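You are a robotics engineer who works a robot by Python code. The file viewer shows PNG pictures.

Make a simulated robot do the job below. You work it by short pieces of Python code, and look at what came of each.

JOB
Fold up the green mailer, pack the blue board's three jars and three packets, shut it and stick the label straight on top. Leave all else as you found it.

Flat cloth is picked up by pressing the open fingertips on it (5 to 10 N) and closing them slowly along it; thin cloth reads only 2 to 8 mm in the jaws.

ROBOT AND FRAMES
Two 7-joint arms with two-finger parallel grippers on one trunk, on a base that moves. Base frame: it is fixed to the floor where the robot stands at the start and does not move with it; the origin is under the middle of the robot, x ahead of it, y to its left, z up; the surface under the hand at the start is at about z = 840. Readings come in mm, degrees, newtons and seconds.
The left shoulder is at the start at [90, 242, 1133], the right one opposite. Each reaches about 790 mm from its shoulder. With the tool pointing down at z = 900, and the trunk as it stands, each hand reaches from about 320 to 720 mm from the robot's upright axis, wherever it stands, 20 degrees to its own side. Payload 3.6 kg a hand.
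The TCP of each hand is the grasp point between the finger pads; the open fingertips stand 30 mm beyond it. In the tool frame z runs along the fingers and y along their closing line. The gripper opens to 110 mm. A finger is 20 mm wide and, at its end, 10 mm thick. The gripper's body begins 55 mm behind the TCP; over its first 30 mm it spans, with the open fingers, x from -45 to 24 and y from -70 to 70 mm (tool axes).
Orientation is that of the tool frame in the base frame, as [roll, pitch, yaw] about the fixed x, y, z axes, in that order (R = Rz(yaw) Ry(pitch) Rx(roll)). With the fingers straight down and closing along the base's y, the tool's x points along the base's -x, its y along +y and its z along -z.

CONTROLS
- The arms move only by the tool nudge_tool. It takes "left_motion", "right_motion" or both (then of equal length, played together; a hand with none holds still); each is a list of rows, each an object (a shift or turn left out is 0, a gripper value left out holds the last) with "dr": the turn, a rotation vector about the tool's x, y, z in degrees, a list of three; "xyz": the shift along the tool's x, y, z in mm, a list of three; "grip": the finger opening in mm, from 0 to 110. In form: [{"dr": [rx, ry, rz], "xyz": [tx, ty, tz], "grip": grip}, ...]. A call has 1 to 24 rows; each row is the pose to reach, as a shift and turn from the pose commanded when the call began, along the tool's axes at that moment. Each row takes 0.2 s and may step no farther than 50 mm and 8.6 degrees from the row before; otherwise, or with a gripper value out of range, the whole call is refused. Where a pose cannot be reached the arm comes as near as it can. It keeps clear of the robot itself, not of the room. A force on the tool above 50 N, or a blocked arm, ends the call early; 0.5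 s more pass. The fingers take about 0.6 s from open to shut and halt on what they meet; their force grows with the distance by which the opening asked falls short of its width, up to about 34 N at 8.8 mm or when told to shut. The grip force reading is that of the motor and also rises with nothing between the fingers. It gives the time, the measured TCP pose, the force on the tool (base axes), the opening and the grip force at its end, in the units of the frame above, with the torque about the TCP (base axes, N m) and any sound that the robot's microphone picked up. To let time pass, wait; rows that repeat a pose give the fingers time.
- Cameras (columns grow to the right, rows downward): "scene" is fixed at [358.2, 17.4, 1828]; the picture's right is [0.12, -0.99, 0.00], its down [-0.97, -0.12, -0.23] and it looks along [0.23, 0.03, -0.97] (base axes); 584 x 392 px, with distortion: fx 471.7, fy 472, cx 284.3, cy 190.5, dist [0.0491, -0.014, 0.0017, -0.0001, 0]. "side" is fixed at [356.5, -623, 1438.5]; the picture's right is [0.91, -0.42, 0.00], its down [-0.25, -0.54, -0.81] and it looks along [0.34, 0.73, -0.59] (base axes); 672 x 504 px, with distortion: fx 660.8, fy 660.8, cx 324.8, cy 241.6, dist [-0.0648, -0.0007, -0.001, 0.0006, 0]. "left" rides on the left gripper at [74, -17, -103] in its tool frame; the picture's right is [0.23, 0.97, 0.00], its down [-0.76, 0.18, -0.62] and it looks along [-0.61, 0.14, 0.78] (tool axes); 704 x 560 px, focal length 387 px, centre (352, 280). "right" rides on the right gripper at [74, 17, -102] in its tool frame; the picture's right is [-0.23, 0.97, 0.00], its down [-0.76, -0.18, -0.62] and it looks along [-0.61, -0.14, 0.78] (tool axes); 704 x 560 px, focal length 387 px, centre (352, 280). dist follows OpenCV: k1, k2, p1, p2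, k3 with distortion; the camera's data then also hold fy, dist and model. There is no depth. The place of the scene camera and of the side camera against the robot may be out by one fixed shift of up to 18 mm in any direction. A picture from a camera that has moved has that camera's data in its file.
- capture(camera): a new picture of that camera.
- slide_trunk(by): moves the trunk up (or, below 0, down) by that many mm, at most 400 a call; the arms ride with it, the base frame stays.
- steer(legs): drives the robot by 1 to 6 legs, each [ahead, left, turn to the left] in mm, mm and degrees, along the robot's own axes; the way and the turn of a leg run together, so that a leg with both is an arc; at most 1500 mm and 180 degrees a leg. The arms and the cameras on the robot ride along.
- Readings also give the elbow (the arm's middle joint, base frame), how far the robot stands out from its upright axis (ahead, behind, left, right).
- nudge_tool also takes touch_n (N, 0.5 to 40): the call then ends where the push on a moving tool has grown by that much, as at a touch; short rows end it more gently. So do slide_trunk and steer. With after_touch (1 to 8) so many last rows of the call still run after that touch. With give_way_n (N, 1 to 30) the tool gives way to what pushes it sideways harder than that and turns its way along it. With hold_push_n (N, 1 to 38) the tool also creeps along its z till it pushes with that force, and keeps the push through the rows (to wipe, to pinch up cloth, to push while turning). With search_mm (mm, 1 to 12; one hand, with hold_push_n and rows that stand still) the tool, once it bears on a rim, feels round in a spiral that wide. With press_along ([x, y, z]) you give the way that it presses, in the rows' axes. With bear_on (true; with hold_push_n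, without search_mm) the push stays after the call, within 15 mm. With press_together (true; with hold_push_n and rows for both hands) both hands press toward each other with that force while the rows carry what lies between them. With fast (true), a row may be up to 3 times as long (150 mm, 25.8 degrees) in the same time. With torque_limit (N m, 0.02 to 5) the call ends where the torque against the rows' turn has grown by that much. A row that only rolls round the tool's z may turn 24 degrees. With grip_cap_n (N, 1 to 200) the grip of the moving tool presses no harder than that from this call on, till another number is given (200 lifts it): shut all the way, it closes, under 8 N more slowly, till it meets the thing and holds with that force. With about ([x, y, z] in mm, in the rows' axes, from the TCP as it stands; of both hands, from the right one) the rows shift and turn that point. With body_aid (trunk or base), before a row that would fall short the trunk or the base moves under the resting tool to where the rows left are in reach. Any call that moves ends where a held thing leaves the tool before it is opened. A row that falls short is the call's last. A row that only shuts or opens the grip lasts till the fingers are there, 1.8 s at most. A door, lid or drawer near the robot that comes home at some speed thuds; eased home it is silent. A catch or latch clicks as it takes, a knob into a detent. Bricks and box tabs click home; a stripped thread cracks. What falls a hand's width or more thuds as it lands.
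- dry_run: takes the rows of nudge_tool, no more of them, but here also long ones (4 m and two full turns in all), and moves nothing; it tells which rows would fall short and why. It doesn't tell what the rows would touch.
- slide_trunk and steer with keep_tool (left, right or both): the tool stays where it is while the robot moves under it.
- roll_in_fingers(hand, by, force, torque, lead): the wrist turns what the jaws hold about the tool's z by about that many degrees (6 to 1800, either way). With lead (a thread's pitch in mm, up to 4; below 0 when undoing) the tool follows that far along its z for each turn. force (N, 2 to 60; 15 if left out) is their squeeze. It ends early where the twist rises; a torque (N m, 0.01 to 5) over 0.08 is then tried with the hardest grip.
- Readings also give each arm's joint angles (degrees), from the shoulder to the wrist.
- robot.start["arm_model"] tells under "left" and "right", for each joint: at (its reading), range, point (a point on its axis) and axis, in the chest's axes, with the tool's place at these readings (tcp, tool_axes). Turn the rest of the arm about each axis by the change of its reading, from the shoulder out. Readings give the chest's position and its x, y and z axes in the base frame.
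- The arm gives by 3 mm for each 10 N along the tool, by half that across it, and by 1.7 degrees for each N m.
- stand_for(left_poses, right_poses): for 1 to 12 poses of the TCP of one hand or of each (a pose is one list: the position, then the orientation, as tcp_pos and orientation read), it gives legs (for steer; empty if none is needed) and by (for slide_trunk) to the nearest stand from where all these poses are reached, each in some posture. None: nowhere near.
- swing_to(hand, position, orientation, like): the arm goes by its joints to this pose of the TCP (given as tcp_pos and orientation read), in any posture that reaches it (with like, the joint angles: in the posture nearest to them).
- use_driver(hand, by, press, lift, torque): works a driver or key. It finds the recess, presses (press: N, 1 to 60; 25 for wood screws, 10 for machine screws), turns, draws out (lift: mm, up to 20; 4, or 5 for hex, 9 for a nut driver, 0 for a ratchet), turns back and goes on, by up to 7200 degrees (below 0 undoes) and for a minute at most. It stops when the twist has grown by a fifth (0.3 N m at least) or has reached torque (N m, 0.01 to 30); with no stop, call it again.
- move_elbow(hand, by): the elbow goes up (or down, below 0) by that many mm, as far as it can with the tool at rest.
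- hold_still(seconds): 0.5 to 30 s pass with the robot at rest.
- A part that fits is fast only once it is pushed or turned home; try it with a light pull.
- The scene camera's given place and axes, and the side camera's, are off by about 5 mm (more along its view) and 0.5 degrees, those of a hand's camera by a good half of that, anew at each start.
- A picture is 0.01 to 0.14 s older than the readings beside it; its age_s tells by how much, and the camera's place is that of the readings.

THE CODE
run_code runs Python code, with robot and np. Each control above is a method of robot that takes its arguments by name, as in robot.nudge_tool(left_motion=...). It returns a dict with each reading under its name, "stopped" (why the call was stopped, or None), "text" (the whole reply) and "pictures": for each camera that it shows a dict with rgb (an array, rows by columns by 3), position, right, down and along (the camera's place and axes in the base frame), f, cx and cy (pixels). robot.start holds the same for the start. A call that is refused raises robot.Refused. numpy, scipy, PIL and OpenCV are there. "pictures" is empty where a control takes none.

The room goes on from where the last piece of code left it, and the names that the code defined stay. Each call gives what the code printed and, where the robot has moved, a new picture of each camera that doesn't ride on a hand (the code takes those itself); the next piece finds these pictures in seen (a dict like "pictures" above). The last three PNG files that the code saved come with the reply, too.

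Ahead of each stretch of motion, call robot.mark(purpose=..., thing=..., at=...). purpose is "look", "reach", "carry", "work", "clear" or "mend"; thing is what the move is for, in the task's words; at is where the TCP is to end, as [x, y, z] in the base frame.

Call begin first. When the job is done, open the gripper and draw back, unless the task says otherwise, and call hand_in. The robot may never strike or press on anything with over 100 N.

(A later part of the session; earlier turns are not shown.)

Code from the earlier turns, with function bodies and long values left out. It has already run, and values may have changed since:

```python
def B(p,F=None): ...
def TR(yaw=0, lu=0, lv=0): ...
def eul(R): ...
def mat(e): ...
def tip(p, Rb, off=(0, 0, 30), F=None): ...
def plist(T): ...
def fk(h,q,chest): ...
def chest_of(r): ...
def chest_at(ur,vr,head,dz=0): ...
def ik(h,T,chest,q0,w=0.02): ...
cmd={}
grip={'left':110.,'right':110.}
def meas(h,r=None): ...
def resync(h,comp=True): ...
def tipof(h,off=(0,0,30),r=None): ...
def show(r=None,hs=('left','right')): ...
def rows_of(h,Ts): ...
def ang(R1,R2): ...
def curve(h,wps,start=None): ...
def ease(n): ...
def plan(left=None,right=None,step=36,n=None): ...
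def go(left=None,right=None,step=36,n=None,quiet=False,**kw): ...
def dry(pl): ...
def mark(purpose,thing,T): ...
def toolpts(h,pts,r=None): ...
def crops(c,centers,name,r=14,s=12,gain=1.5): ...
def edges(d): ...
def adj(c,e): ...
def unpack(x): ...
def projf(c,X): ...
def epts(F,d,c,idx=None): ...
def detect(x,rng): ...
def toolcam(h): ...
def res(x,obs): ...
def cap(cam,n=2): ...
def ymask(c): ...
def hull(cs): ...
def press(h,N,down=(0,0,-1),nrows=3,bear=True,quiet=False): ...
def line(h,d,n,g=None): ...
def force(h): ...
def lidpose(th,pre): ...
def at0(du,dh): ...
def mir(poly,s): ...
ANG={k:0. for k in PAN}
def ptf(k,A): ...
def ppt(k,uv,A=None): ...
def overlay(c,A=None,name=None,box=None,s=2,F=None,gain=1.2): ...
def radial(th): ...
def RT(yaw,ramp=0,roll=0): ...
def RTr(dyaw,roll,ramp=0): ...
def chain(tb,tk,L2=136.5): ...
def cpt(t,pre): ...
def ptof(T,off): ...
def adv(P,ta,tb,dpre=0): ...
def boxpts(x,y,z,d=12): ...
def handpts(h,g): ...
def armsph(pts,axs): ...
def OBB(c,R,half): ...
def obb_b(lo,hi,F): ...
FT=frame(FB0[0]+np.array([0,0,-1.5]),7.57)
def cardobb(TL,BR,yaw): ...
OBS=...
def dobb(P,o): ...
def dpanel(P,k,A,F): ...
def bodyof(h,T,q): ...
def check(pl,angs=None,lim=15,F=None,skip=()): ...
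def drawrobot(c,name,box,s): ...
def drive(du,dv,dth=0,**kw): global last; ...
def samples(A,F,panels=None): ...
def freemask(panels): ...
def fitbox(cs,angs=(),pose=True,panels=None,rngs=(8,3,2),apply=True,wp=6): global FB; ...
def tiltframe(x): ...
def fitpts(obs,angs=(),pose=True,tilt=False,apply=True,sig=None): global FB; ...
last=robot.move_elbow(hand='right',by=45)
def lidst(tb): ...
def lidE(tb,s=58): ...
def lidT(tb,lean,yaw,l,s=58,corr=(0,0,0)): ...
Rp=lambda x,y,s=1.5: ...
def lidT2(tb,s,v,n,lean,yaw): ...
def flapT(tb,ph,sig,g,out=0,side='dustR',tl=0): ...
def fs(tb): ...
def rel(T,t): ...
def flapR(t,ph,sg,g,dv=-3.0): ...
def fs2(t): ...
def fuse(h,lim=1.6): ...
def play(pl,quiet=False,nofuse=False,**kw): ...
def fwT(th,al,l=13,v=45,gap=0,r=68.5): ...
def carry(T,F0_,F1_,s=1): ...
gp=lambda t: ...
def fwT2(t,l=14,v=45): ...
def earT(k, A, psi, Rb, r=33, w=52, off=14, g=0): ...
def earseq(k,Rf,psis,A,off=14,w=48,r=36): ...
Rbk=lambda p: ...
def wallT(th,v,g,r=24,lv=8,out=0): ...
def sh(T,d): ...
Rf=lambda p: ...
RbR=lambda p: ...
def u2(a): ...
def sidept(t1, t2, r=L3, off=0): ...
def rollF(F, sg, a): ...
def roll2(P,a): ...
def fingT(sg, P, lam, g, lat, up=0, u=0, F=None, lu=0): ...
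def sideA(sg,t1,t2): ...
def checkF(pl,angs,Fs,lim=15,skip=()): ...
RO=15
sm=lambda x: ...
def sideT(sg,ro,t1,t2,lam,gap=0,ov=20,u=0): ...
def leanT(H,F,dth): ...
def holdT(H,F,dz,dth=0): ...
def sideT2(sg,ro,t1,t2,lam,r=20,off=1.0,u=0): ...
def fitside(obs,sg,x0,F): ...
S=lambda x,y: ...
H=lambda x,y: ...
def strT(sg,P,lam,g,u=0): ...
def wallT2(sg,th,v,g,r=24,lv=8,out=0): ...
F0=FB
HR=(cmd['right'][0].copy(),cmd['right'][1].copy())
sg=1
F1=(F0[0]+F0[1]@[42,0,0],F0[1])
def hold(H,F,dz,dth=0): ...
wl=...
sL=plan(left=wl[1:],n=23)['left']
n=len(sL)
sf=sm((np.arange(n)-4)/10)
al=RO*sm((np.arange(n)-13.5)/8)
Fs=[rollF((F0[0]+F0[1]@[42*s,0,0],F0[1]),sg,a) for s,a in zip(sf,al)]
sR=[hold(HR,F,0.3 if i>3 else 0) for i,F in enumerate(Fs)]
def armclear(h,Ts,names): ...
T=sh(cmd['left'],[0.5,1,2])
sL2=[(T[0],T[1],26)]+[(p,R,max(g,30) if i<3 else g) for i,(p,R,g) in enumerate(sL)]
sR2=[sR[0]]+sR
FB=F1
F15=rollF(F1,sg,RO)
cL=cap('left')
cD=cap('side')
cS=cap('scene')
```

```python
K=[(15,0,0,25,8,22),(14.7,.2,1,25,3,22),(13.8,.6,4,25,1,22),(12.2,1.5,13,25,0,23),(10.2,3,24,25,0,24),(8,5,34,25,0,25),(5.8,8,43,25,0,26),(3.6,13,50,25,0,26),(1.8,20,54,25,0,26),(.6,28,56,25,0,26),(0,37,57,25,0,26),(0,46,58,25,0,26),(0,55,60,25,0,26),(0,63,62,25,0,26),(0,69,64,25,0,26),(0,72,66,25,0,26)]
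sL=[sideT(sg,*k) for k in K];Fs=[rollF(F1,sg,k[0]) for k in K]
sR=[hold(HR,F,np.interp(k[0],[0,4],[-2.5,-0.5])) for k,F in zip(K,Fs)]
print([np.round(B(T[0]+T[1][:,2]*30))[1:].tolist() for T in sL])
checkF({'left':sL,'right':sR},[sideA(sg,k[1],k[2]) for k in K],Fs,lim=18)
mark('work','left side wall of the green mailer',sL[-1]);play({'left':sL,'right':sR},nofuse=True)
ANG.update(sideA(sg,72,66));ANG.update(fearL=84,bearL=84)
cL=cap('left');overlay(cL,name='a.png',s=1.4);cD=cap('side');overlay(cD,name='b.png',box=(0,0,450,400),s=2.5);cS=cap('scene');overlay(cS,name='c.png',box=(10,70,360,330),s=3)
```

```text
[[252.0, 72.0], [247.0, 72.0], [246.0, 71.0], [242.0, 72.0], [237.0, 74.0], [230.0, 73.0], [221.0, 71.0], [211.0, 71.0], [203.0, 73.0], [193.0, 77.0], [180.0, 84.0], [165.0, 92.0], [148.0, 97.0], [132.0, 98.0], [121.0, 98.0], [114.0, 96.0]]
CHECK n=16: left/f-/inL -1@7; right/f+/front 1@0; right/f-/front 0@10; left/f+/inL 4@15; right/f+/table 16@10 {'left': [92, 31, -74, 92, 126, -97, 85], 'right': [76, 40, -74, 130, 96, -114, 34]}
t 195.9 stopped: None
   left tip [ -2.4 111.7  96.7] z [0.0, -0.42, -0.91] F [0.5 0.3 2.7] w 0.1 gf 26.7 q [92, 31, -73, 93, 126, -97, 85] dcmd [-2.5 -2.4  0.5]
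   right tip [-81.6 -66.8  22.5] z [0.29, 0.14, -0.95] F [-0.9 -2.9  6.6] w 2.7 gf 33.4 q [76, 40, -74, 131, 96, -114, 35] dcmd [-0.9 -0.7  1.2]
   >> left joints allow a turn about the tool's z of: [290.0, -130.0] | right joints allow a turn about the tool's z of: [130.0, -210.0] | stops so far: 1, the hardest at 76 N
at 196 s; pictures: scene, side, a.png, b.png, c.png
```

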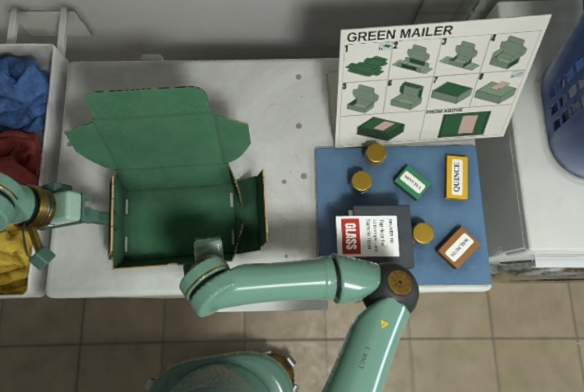

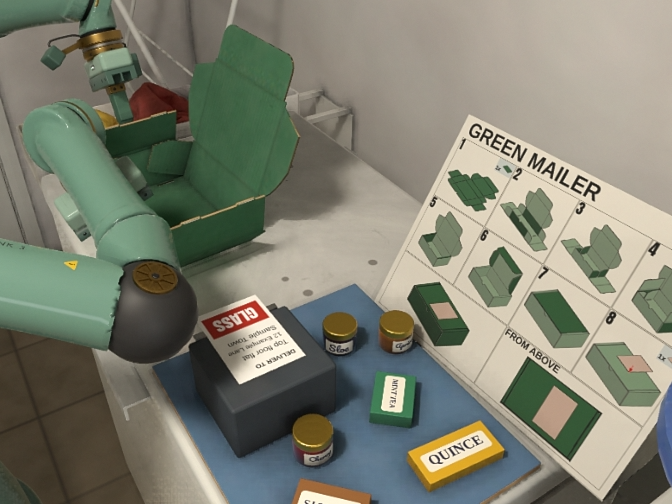

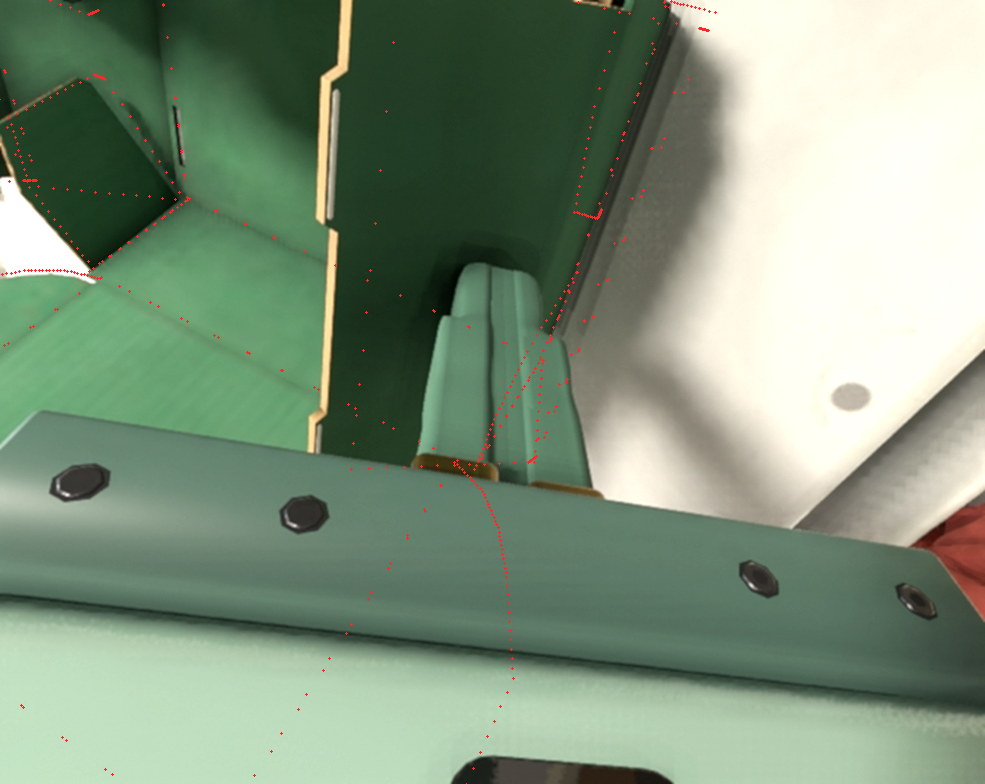

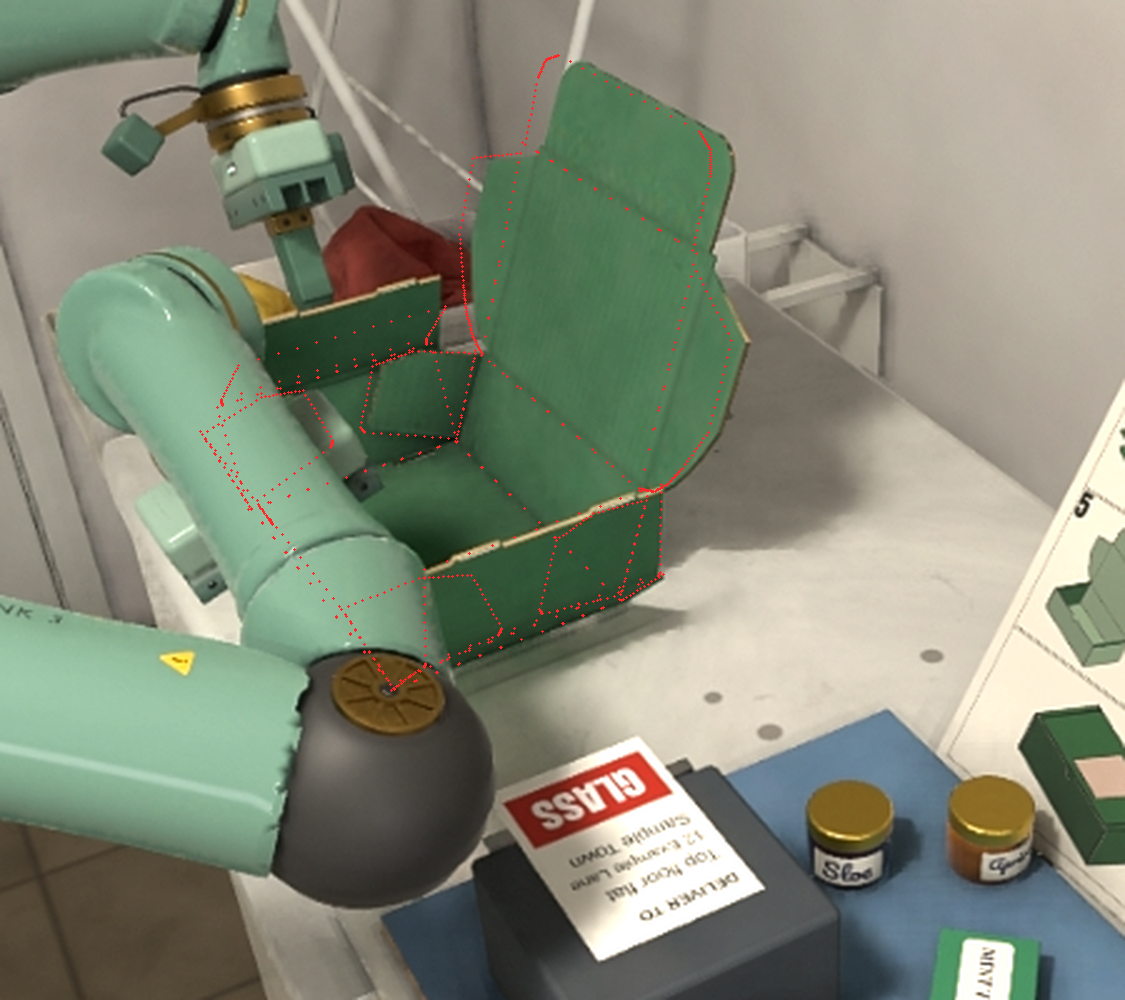

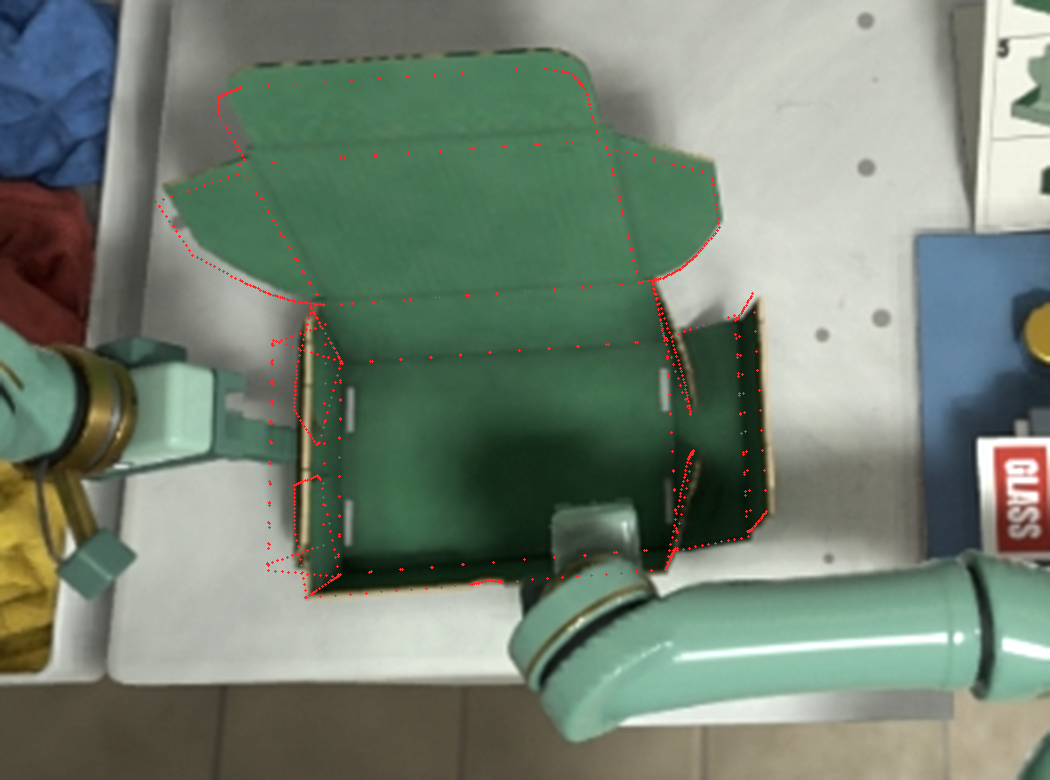

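```python
ANG.update(sideA(sg,86,38));ANG.update(fearL=88,bearL=88,back=68,lid=1)
fitbox([cS,cD],angs=('lid','back','front','outR'),panels=['base','front','back','lid','tuck','dustL','dustR','outR','inR'],rngs=(8,4,2))
x=fitside([(cD,'inL',(68.5,256.5),np.array([438,279])/2.5),(cL,'inL',(-53,256.5),H(343,68)),(cL,'inL',(-25,256.5),H(333,230)),(cL,'inL',(25,256.5),H(323,412)),(cL,'inL',(-71.4,189.8),H(628,10))],sg,[86,38,0],FB)
ANG.update(sideA(sg,x[0],x[1]))
overlay(cL,name='a.png',s=1.4);overlay(cS,name='c.png',box=(10,70,360,330),s=3);show()
print(sidept(x[0],x[1],0),sidept(x[0],x[1],25,1),B(meas('left')[0]+meas('left')[1]@[0,-10,30]))
```

```text
fit [91, 70] d [-0.4 -1.2 -0.3] centre [-8.4  4.5] yaw 3.02 {'lid': np.float64(1.4), 'back': np.float64(66.9), 'front': np.float64(73.8), 'outR': np.float64(42.8)} rms 0.45
[84.2 32.4  0.6] [ 0.4  1.  -1.5 -0.1  0.5  0.2 -0.7  0.3 -0.7 -0.  -0.1]
t 195.9 stopped: None
   left tip [ -2.7 113.   96.7] z [0.0, -0.42, -0.91] F [0.5 0.3 2.7] w 0.1 gf 26.7 q [92, 31, -73, 93, 126, -97, 85] dcmd [-2.5 -2.4  0.5]
   right tip [-80.8 -66.   22.5] z [0.29, 0.14, -0.95] F [-0.8 -2.9  6.6] w 2.7 gf 33.4 q [76, 40, -74, 131, 96, -114, 35] dcmd [-0.9 -0.7  1.2]
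   >> left joints allow a turn about the tool's z of: [290.0, -130.0] | right joints allow a turn about the tool's z of: [130.0, -210.0] | stops so far: 1, the hardest at 76 N
[120.6  75.6] [110.3  98.5] [ -2.7 103.9 100.9]
at 196 s; pictures: a.png, c.png
```

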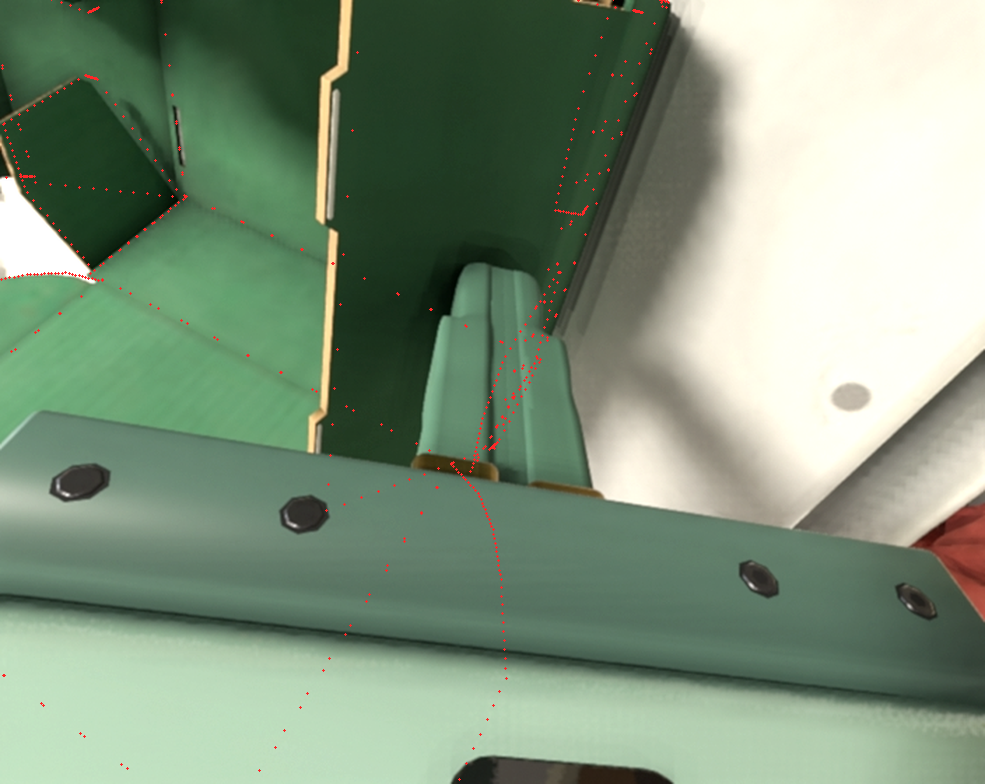

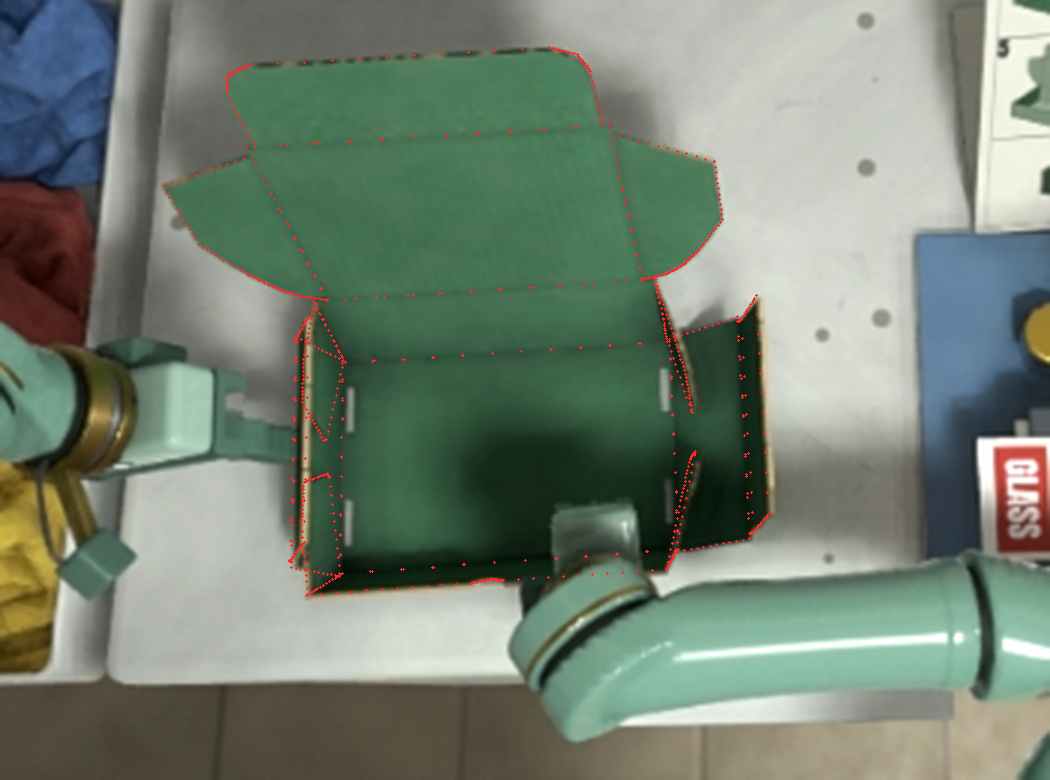

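```python
KK=[((105,99),26,16,-2),((95,101),27.5,34,-1),((86,100.5),29,50,0),((79,97.5),31,62,0),((74,93),32.5,66,0),((70,87),33,66,0),((67.5,81),32,63,0),((66.3,76),30.5,61,0),((66,74),30,60,0)]
sL=[strT(sg,*k) for k in KK];n=len(sL)
df=15*sm((np.arange(n)+1)/7);sR=[hold(HR,F1,-2.5,d) for d in df]
for T in sL: print(np.round(B(T[0]+T[1]@[0,T[2]/2,30]))[1:],end=' ')
tt=[(86,42),(87,50),(87,57),(86,66),(86,72),(86,78),(86,85),(87,90),(88,91)]
checkF({'left':sL,'right':sR},[dict(front=73+d,**sideA(sg,*t)) for t,d in zip(tt,df)],[FB]*n,lim=15)
mark('work','left inner wall of the green mailer',sL[-1]);play({'left':sL,'right':sR},nofuse=True)
ANG.update(sideA(sg,88,91));ANG.update(fearL=90,bearL=90,front=88)
cL=cap('left');cD=cap('side',3);cS=cap('scene',4)
fitbox([cS,cD],angs=('lid','back','front','outR'),panels=['base','front','back','lid','tuck','dustL','dustR','outR','inR'],rngs=(14,6,2))
overlay(cL,name='a.png',s=1.4);overlay(cD,name='b.png',box=(50,50,300,300),s=4);overlay(cS,name='c.png',box=(50,70,300,290),s=4)
```

```text
[119.  92.] [125.  85.] [130.  76.] [132.  66.] [130.  58.] [125.  51.] [121.  48.] [119.  45.] [118.  44.] CHECK n=9: left/f+/spL 13@1; left/f+/inL 11@0; left/f-/inL -1@7; right/f+/front 0@6; right/f-/front 1@0; left/f+/outL 3@8; left/f+/fearL 3@8; left/f+/bearL 6@8; right/cam/inR 13@6 {'left': [84, 30, -71, 91, 120, -90, 79], 'right': [79, 38, -72, 117, 113, -114, 27]}
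t 198.1 stopped: None
   left tip [-0.6 94.5 65.6] z [0.0, -0.52, -0.86] F [-3.   8.2 14.2] w 60.1 gf 0.1 q [84, 30, -71, 92, 120, -90, 79] dcmd [-0.8  3.1  6.2]
   right tip [-74.4 -66.8  24.4] z [0.05, 0.15, -0.99] F [-0.5 -6.7 -0.3] w 2.9 gf 34.5 q [78, 38, -71, 119, 113, -114, 27] dcmd [-1.  -1.8  2. ]
   >> left joints allow a turn about the tool's z of: [270.0, -130.0] | right joints allow a turn about the tool's z of: [150.0, -220.0] | stops so far: 1, the hardest at 76 N
fit [76, 74] d [ 0.2 -0.4 -0.1] centre [-8.2  4.2] yaw 2.94 {'lid': np.float64(1.4), 'back': np.float64(70.7), 'front': np.float64(88.0), 'outR': np.float64(36.2)} rms 0.51
at 198 s; pictures: scene, side, a.png, b.png, c.png
```

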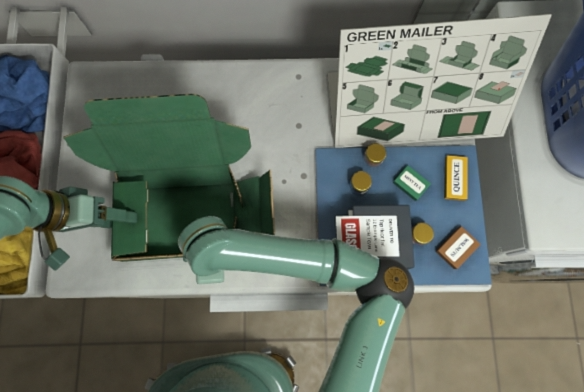

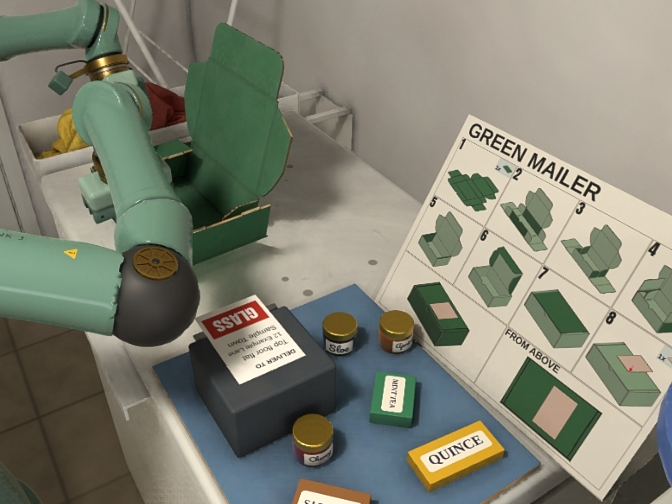

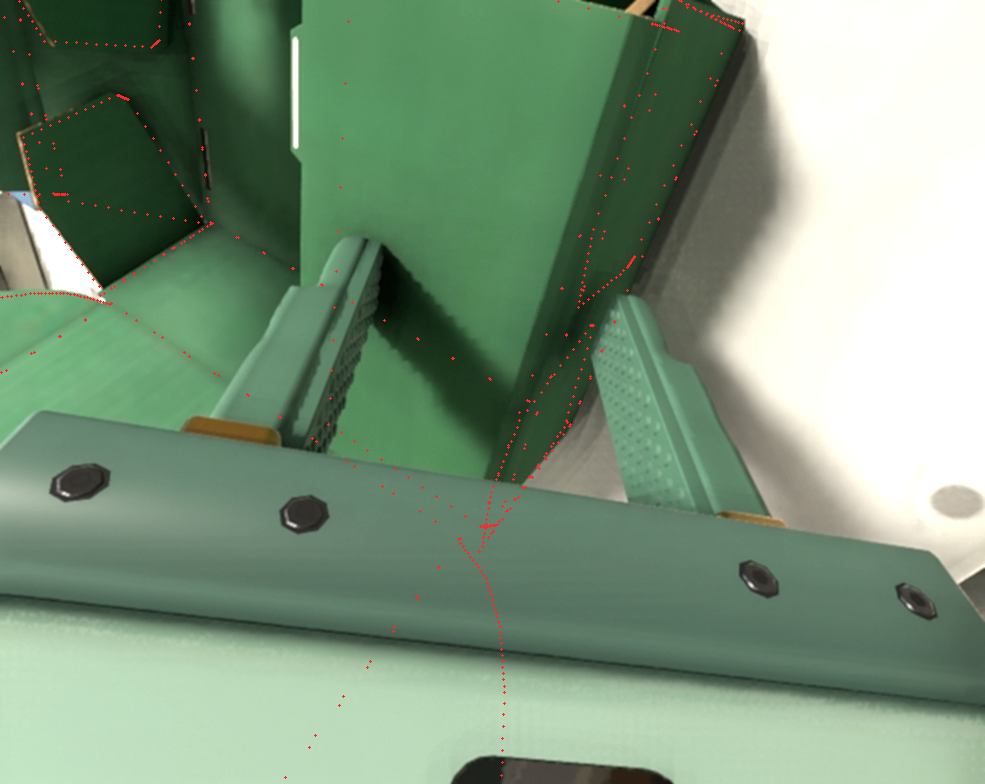

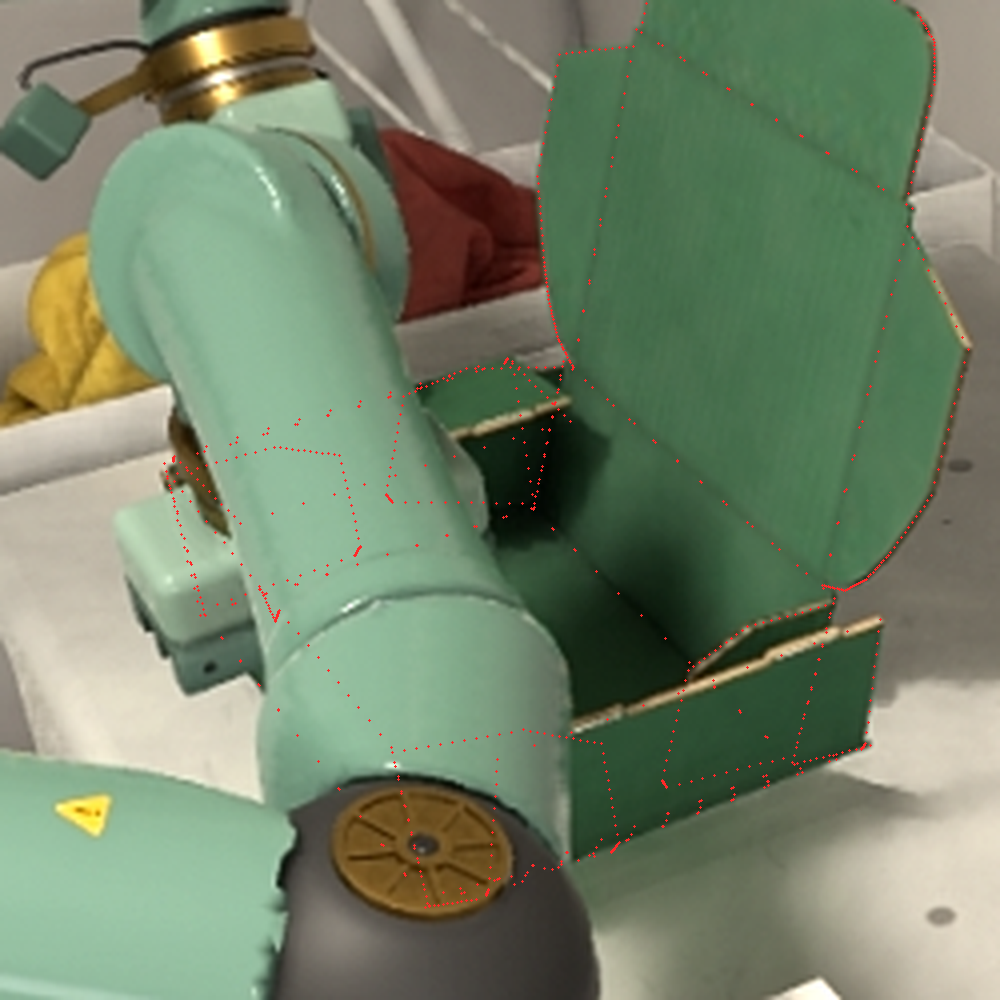

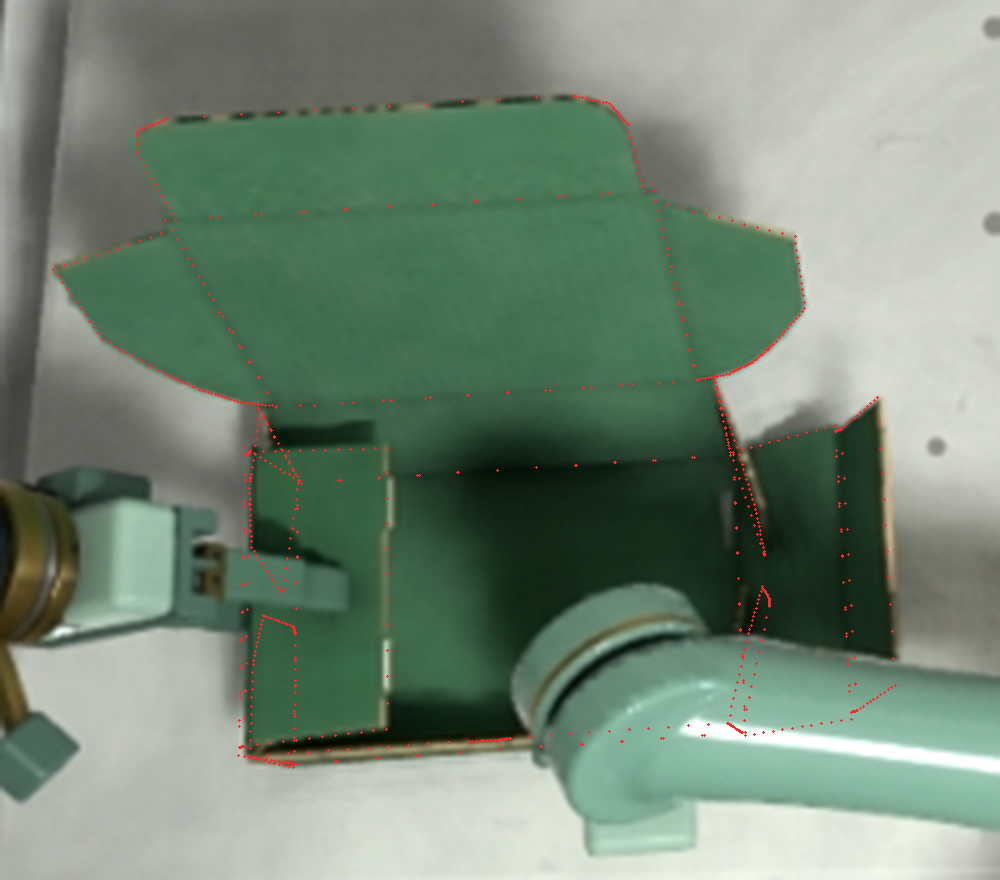

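```python
ANG.update(sideA(1,90,79))
T=sh(cmd['left'],[0,3,3.5]);TL=(T[0],T[1],60)
T0=cmd['right']
wl=[(*sh(T0,[-2,-3,24]),46),(*tip([-72,-78,88],TR(90,-3,-8)),52),(*tip([-35,-106,100],TR(90,-1,-6)),60),(*tip([0,-122,90],TR(90,0,-5)),60)]
sR=[(T0[0]+[0,0,2],T0[1],24),(T0[0]+[0,0,4],T0[1],44)]
c0=cmd['right'];g0=grip['right'];cmd['right']=sR[-1][:2];grip['right']=44;sR+=plan(right=wl,step=24)['right'];cmd['right']=c0;grip['right']=g0
n=len(sR);sL=[TL]*n
print(n,[np.round(B(T[0]+T[1][:,2]*30)).tolist() for T in sR])
checkF({'left':sL,'right':sR},[dict(front=[80,74][i] if i<2 else 73) for i in range(n)],[FB]*n,lim=20);dry({'right':sR});armclear('right',sR,['label','stand'])
```

```text
11 [[-74.0, -65.0, 24.0], [-74.0, -65.0, 26.0], [-75.0, -66.0, 33.0], [-76.0, -68.0, 48.0], [-75.0, -73.0, 72.0], [-72.0, -79.0, 89.0], [-58.0, -91.0, 96.0], [-38.0, -104.0, 100.0], [-19.0, -114.0, 98.0], [-6.0, -120.0, 93.0], [-0.0, -122.0, 90.0]]
CHECK n=11: left/f+/fearL 9@0; left/f+/bearL 11@0; left/f+/outL 8@0; left/f+/spL 19@0; left/f-/inL 1@0; right/f+/front 3@0; right/f-/front 16@0; right/f+/fearR 17@10; right/f-/bearR 16@10 {'left': [85, 30, -71, 91, 121, -91, 80], 'right': [90, 40, -69, 101, 130, -125, 17]}
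DRY: every row is in reach
right ['label', 'stand'] [49 43] end [92, 90] elbow [-140.8 -380.2  239. ]
at 198 s; pictures: scene, side
```

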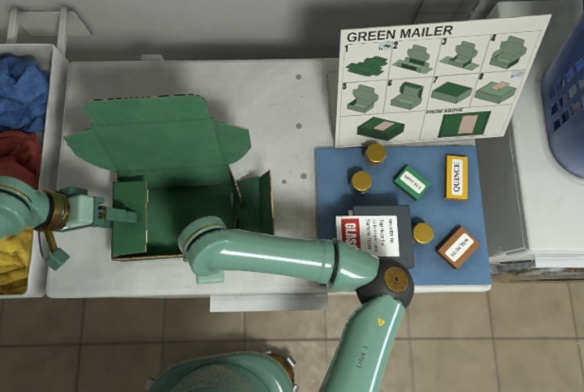

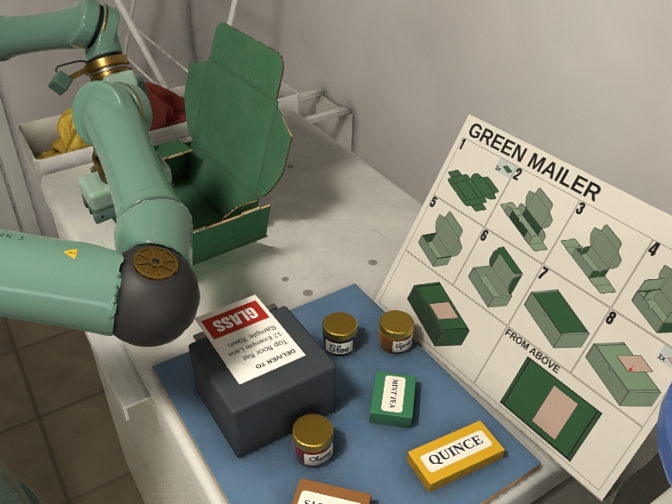

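```python
wl=[(*sh(T0,[-2,-3,24]),46),(*tip([-72,-78,88],TR(90,-3,-8)),52),(*tip([-35,-106,100],TR(90,-1,-8)),60),(*tip([0,-122,90],TR(90,0,-8)),60)]
sR=[(T0[0]+[0,0,1],T0[1],0),(T0[0]+[0,0,2],T0[1],22),(T0[0]+[0,0,4],T0[1],44)]
cmd['right']=sR[-1][:2];grip['right']=44;sR+=plan(right=wl,step=22)['right'];cmd['right']=c0;grip['right']=g0
n=len(sR);sL=[TL]*n
mark('reach','right ears of the green mailer, to hold both long walls upright',sR[-1]);play({'left':sL,'right':sR},nofuse=True);fuse('right')
ANG.update(front=73,outR=43);cR=cap('right');cL=cap('left');cD=cap('side',3);cS=cap('scene',4)
fitbox([cS,cD],angs=('lid','back','front','outR'),panels=['base','front','back','lid','tuck','dustL','dustR','outR','inR'],rngs=(14,6,2))
overlay(cR,name='a.png',s=1.4);overlay(cL,name='b.png',s=1.4);overlay(cS,name='c.png',box=(50,70,300,290),s=4);show()
```

```text
t 201.0 stopped: None
   left tip [-1.4 93.4 65. ] z [0.0, -0.51, -0.86] F [-1.1  2.2  6. ] w 60.2 gf 1.1 q [85, 30, -71, 92, 120, -90, 79] dcmd [-1.1 -1.6  2.2]
   right tip [  -1.1 -123.2   89.6] z [-0.0, 0.14, -0.99] F [-0.1  0.6 -0.6] w 59.5 gf 0.1 q [88, 42, -66, 102, 129, -122, 15] dcmd [-1.  -1.4 -0.4]
   >> left joints allow a turn about the tool's z of: [280.0, -130.0] | right joints allow a turn about the tool's z of: [200.0, -210.0] | stops so far: 1, the hardest at 76 N
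fit [67, 57] d [ 0.4 -2.   0. ] centre [-7.7  2.2] yaw 2.98 {'lid': np.float64(1.6), 'back': np.float64(71.2), 'front': np.float64(73.0), 'outR': np.float64(36.3)} rms 0.58
t 201.0 stopped: None
   left tip [-1.8 95.4 65. ] z [0.0, -0.51, -0.86] F [-1.1  2.2  6. ] w 60.2 gf 1.1 q [85, 30, -71, 92, 120, -90, 79] dcmd [-1.1 -1.6  2.2]
   right tip [  -1.6 -121.3   89.6] z [-0.0, 0.14, -0.99] F [-0.1  0.6 -0.6] w 59.5 gf 0.1 q [88, 42, -66, 102, 129, -122, 15] dcmd [-0.6 -0.9 -0.3]
   >> left joints allow a turn about the tool's z of: [280.0, -130.0] | right joints allow a turn about the tool's z of: [200.0, -210.0] | stops so far: 1, the hardest at 76 N
at 201 s; pictures: scene, side, a.png, b.png, c.png
```

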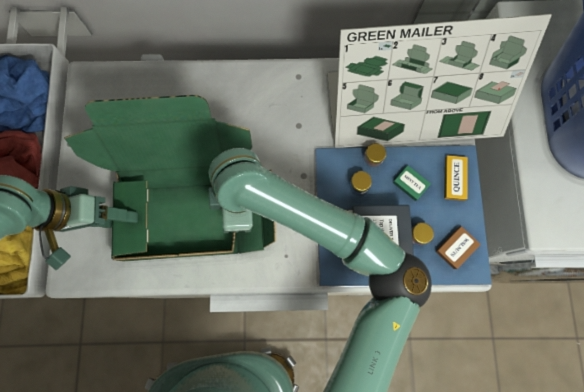

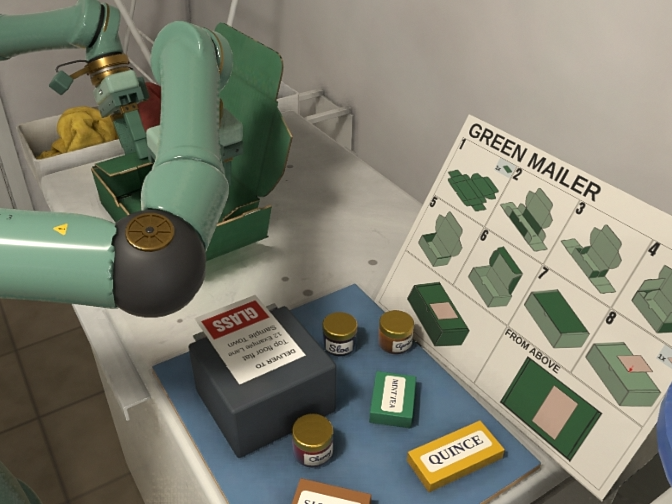

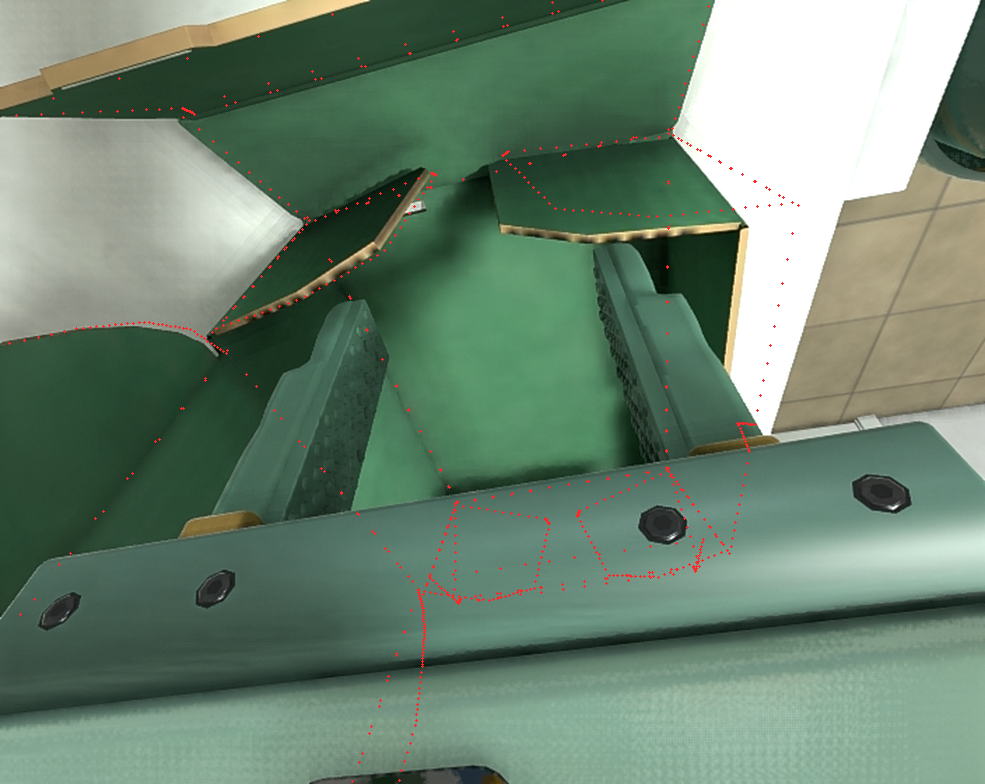

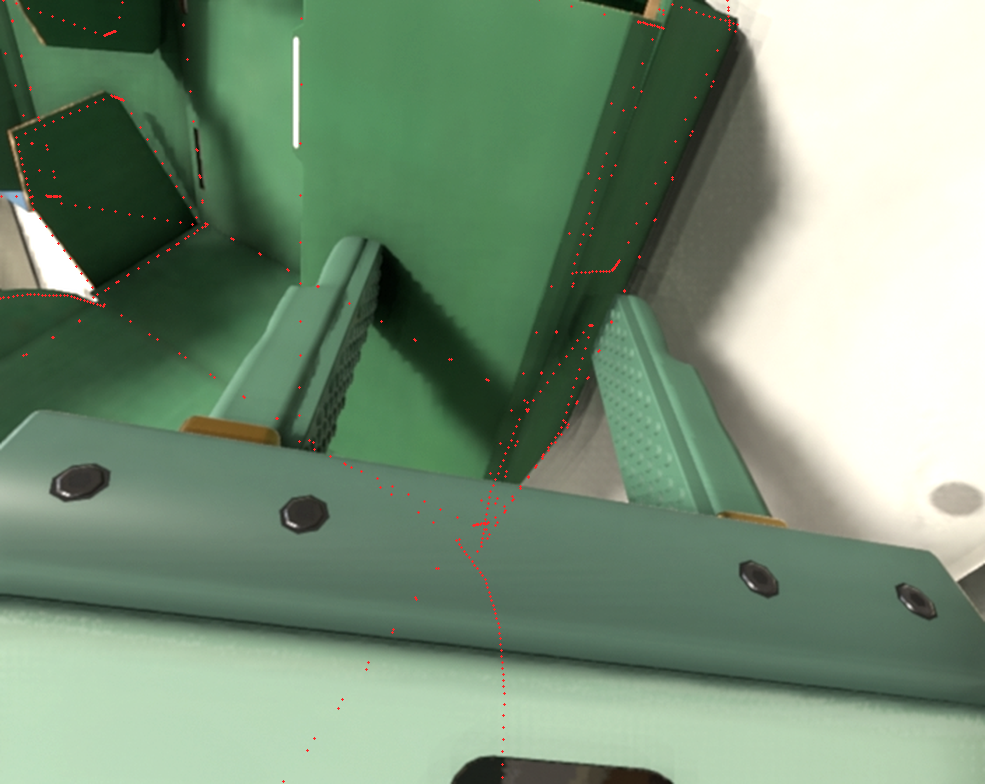

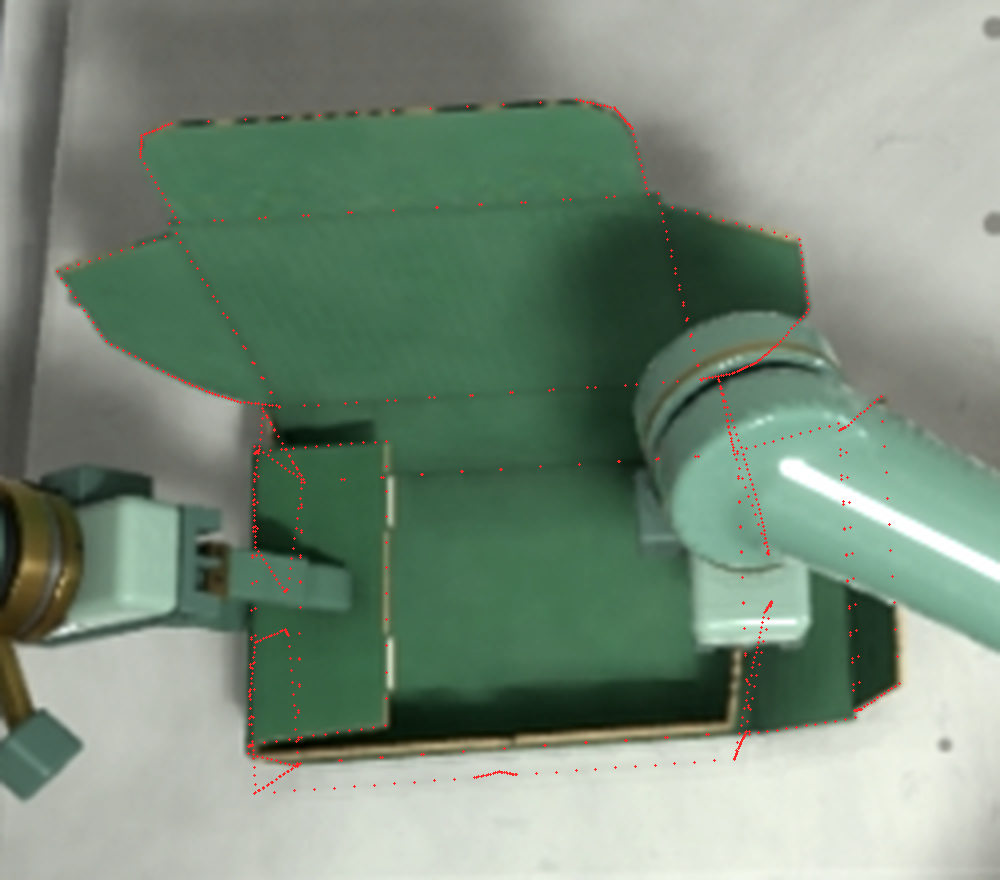

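```python
ANG.update(front=87,fearR=82,bearR=74)
fitpts([(cR,'fearR',(-137,-157),H(599,238)),(cR,'fearR',(-124,-182.3),H(500,229)),(cR,'fearR',(-139.8,-113),H(741,226)),(cR,'bearR',(137,-157),H(377,247)),(cR,'bearR',(124,-182.3),H(426,170))],angs=('front','fearR','bearR'),pose=False)
KK=[(74,87,124),(76,83.5,125),(70,80.5,124.5),(61,77.5,123),(51,74.5,121.5),(41,71.5,120),(32,69,119),(26,67,118),(24,65.5,118),(24,65,118)]
sR=[(*tip([0,-s,h],TR(90,0,-8)),g) for g,h,s in KK]
check({'right':sR},angs=[dict(back=b) for b in (71,71,74,77,80,83,86,88,90,90)],lim=15)
mark('work','back wall of the green mailer, held upright by its right ear',sR[-1]);play({'right':sR},nofuse=True)
ANG.update(back=86,bearR=85);cR=cap('right');cL=cap('left');cD=cap('side',3);cS=cap('scene',4)
fitbox([cS,cD],angs=('lid','back','outR'),panels=['base','back','lid','tuck','dustL','dustR','outR','inR'],rngs=(25,10,4,2))
overlay(cR,name='a.png',s=1.4);overlay(cL,name='b.png',s=1.4);overlay(cS,name='c.png',box=(50,70,300,290),s=4)
```

```text
pose [-7.7  2.2  3.  -0.   0. ] {'front': 86.3, 'fearR': 83.5, 'bearR': 68.9} res [ -1.8  -0.1   1.2  -0.1   0.5  -1.9 -23.5  10.9 -15.7  16.6]
CHECK n=10: left/f+/fearL 9@0; left/f+/bearL 9@7; left/f+/outL 7@0; left/f-/inL -1@0; right/f-/bearR 4@5; right/f+/fearR 2@9; left/body/dustL 3@8; right/body/dustR 5@8; right/body/lid 11@8; right/arm/tuck 14@9 {'right': [84, 41, -66, 101, 124, -120, 13]}
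t 203.6 stopped: None
   left tip [-2.1 96.  64.4] z [0.0, -0.51, -0.86] F [-0.6  0.4  4.6] w 60.2 gf 0.8 q [85, 30, -71, 92, 120, -90, 79] dcmd [-1.4 -1.   1.7]
   right tip [   0.4 -117.6   64.3] z [0.0, 0.14, -0.99] F [ 0.5 -0.5  0.2] w 23.4 gf 0.0 q [84, 41, -66, 102, 124, -120, 13] dcmd [ 0.3  0.3 -0.7]
   >> right joints allow a turn about the tool's z of: [200.0, -210.0] | stops so far: 1, the hardest at 76 N
fit [20, 20] d [-0.9  3.5  0.4] centre [-8.8  5.6] yaw 3.41 {'lid': np.float64(4.9), 'back': np.float64(68.0), 'outR': np.float64(34.6)} rms 0.46
at 204 s; pictures: scene, side, a.png, b.png, c.png
```

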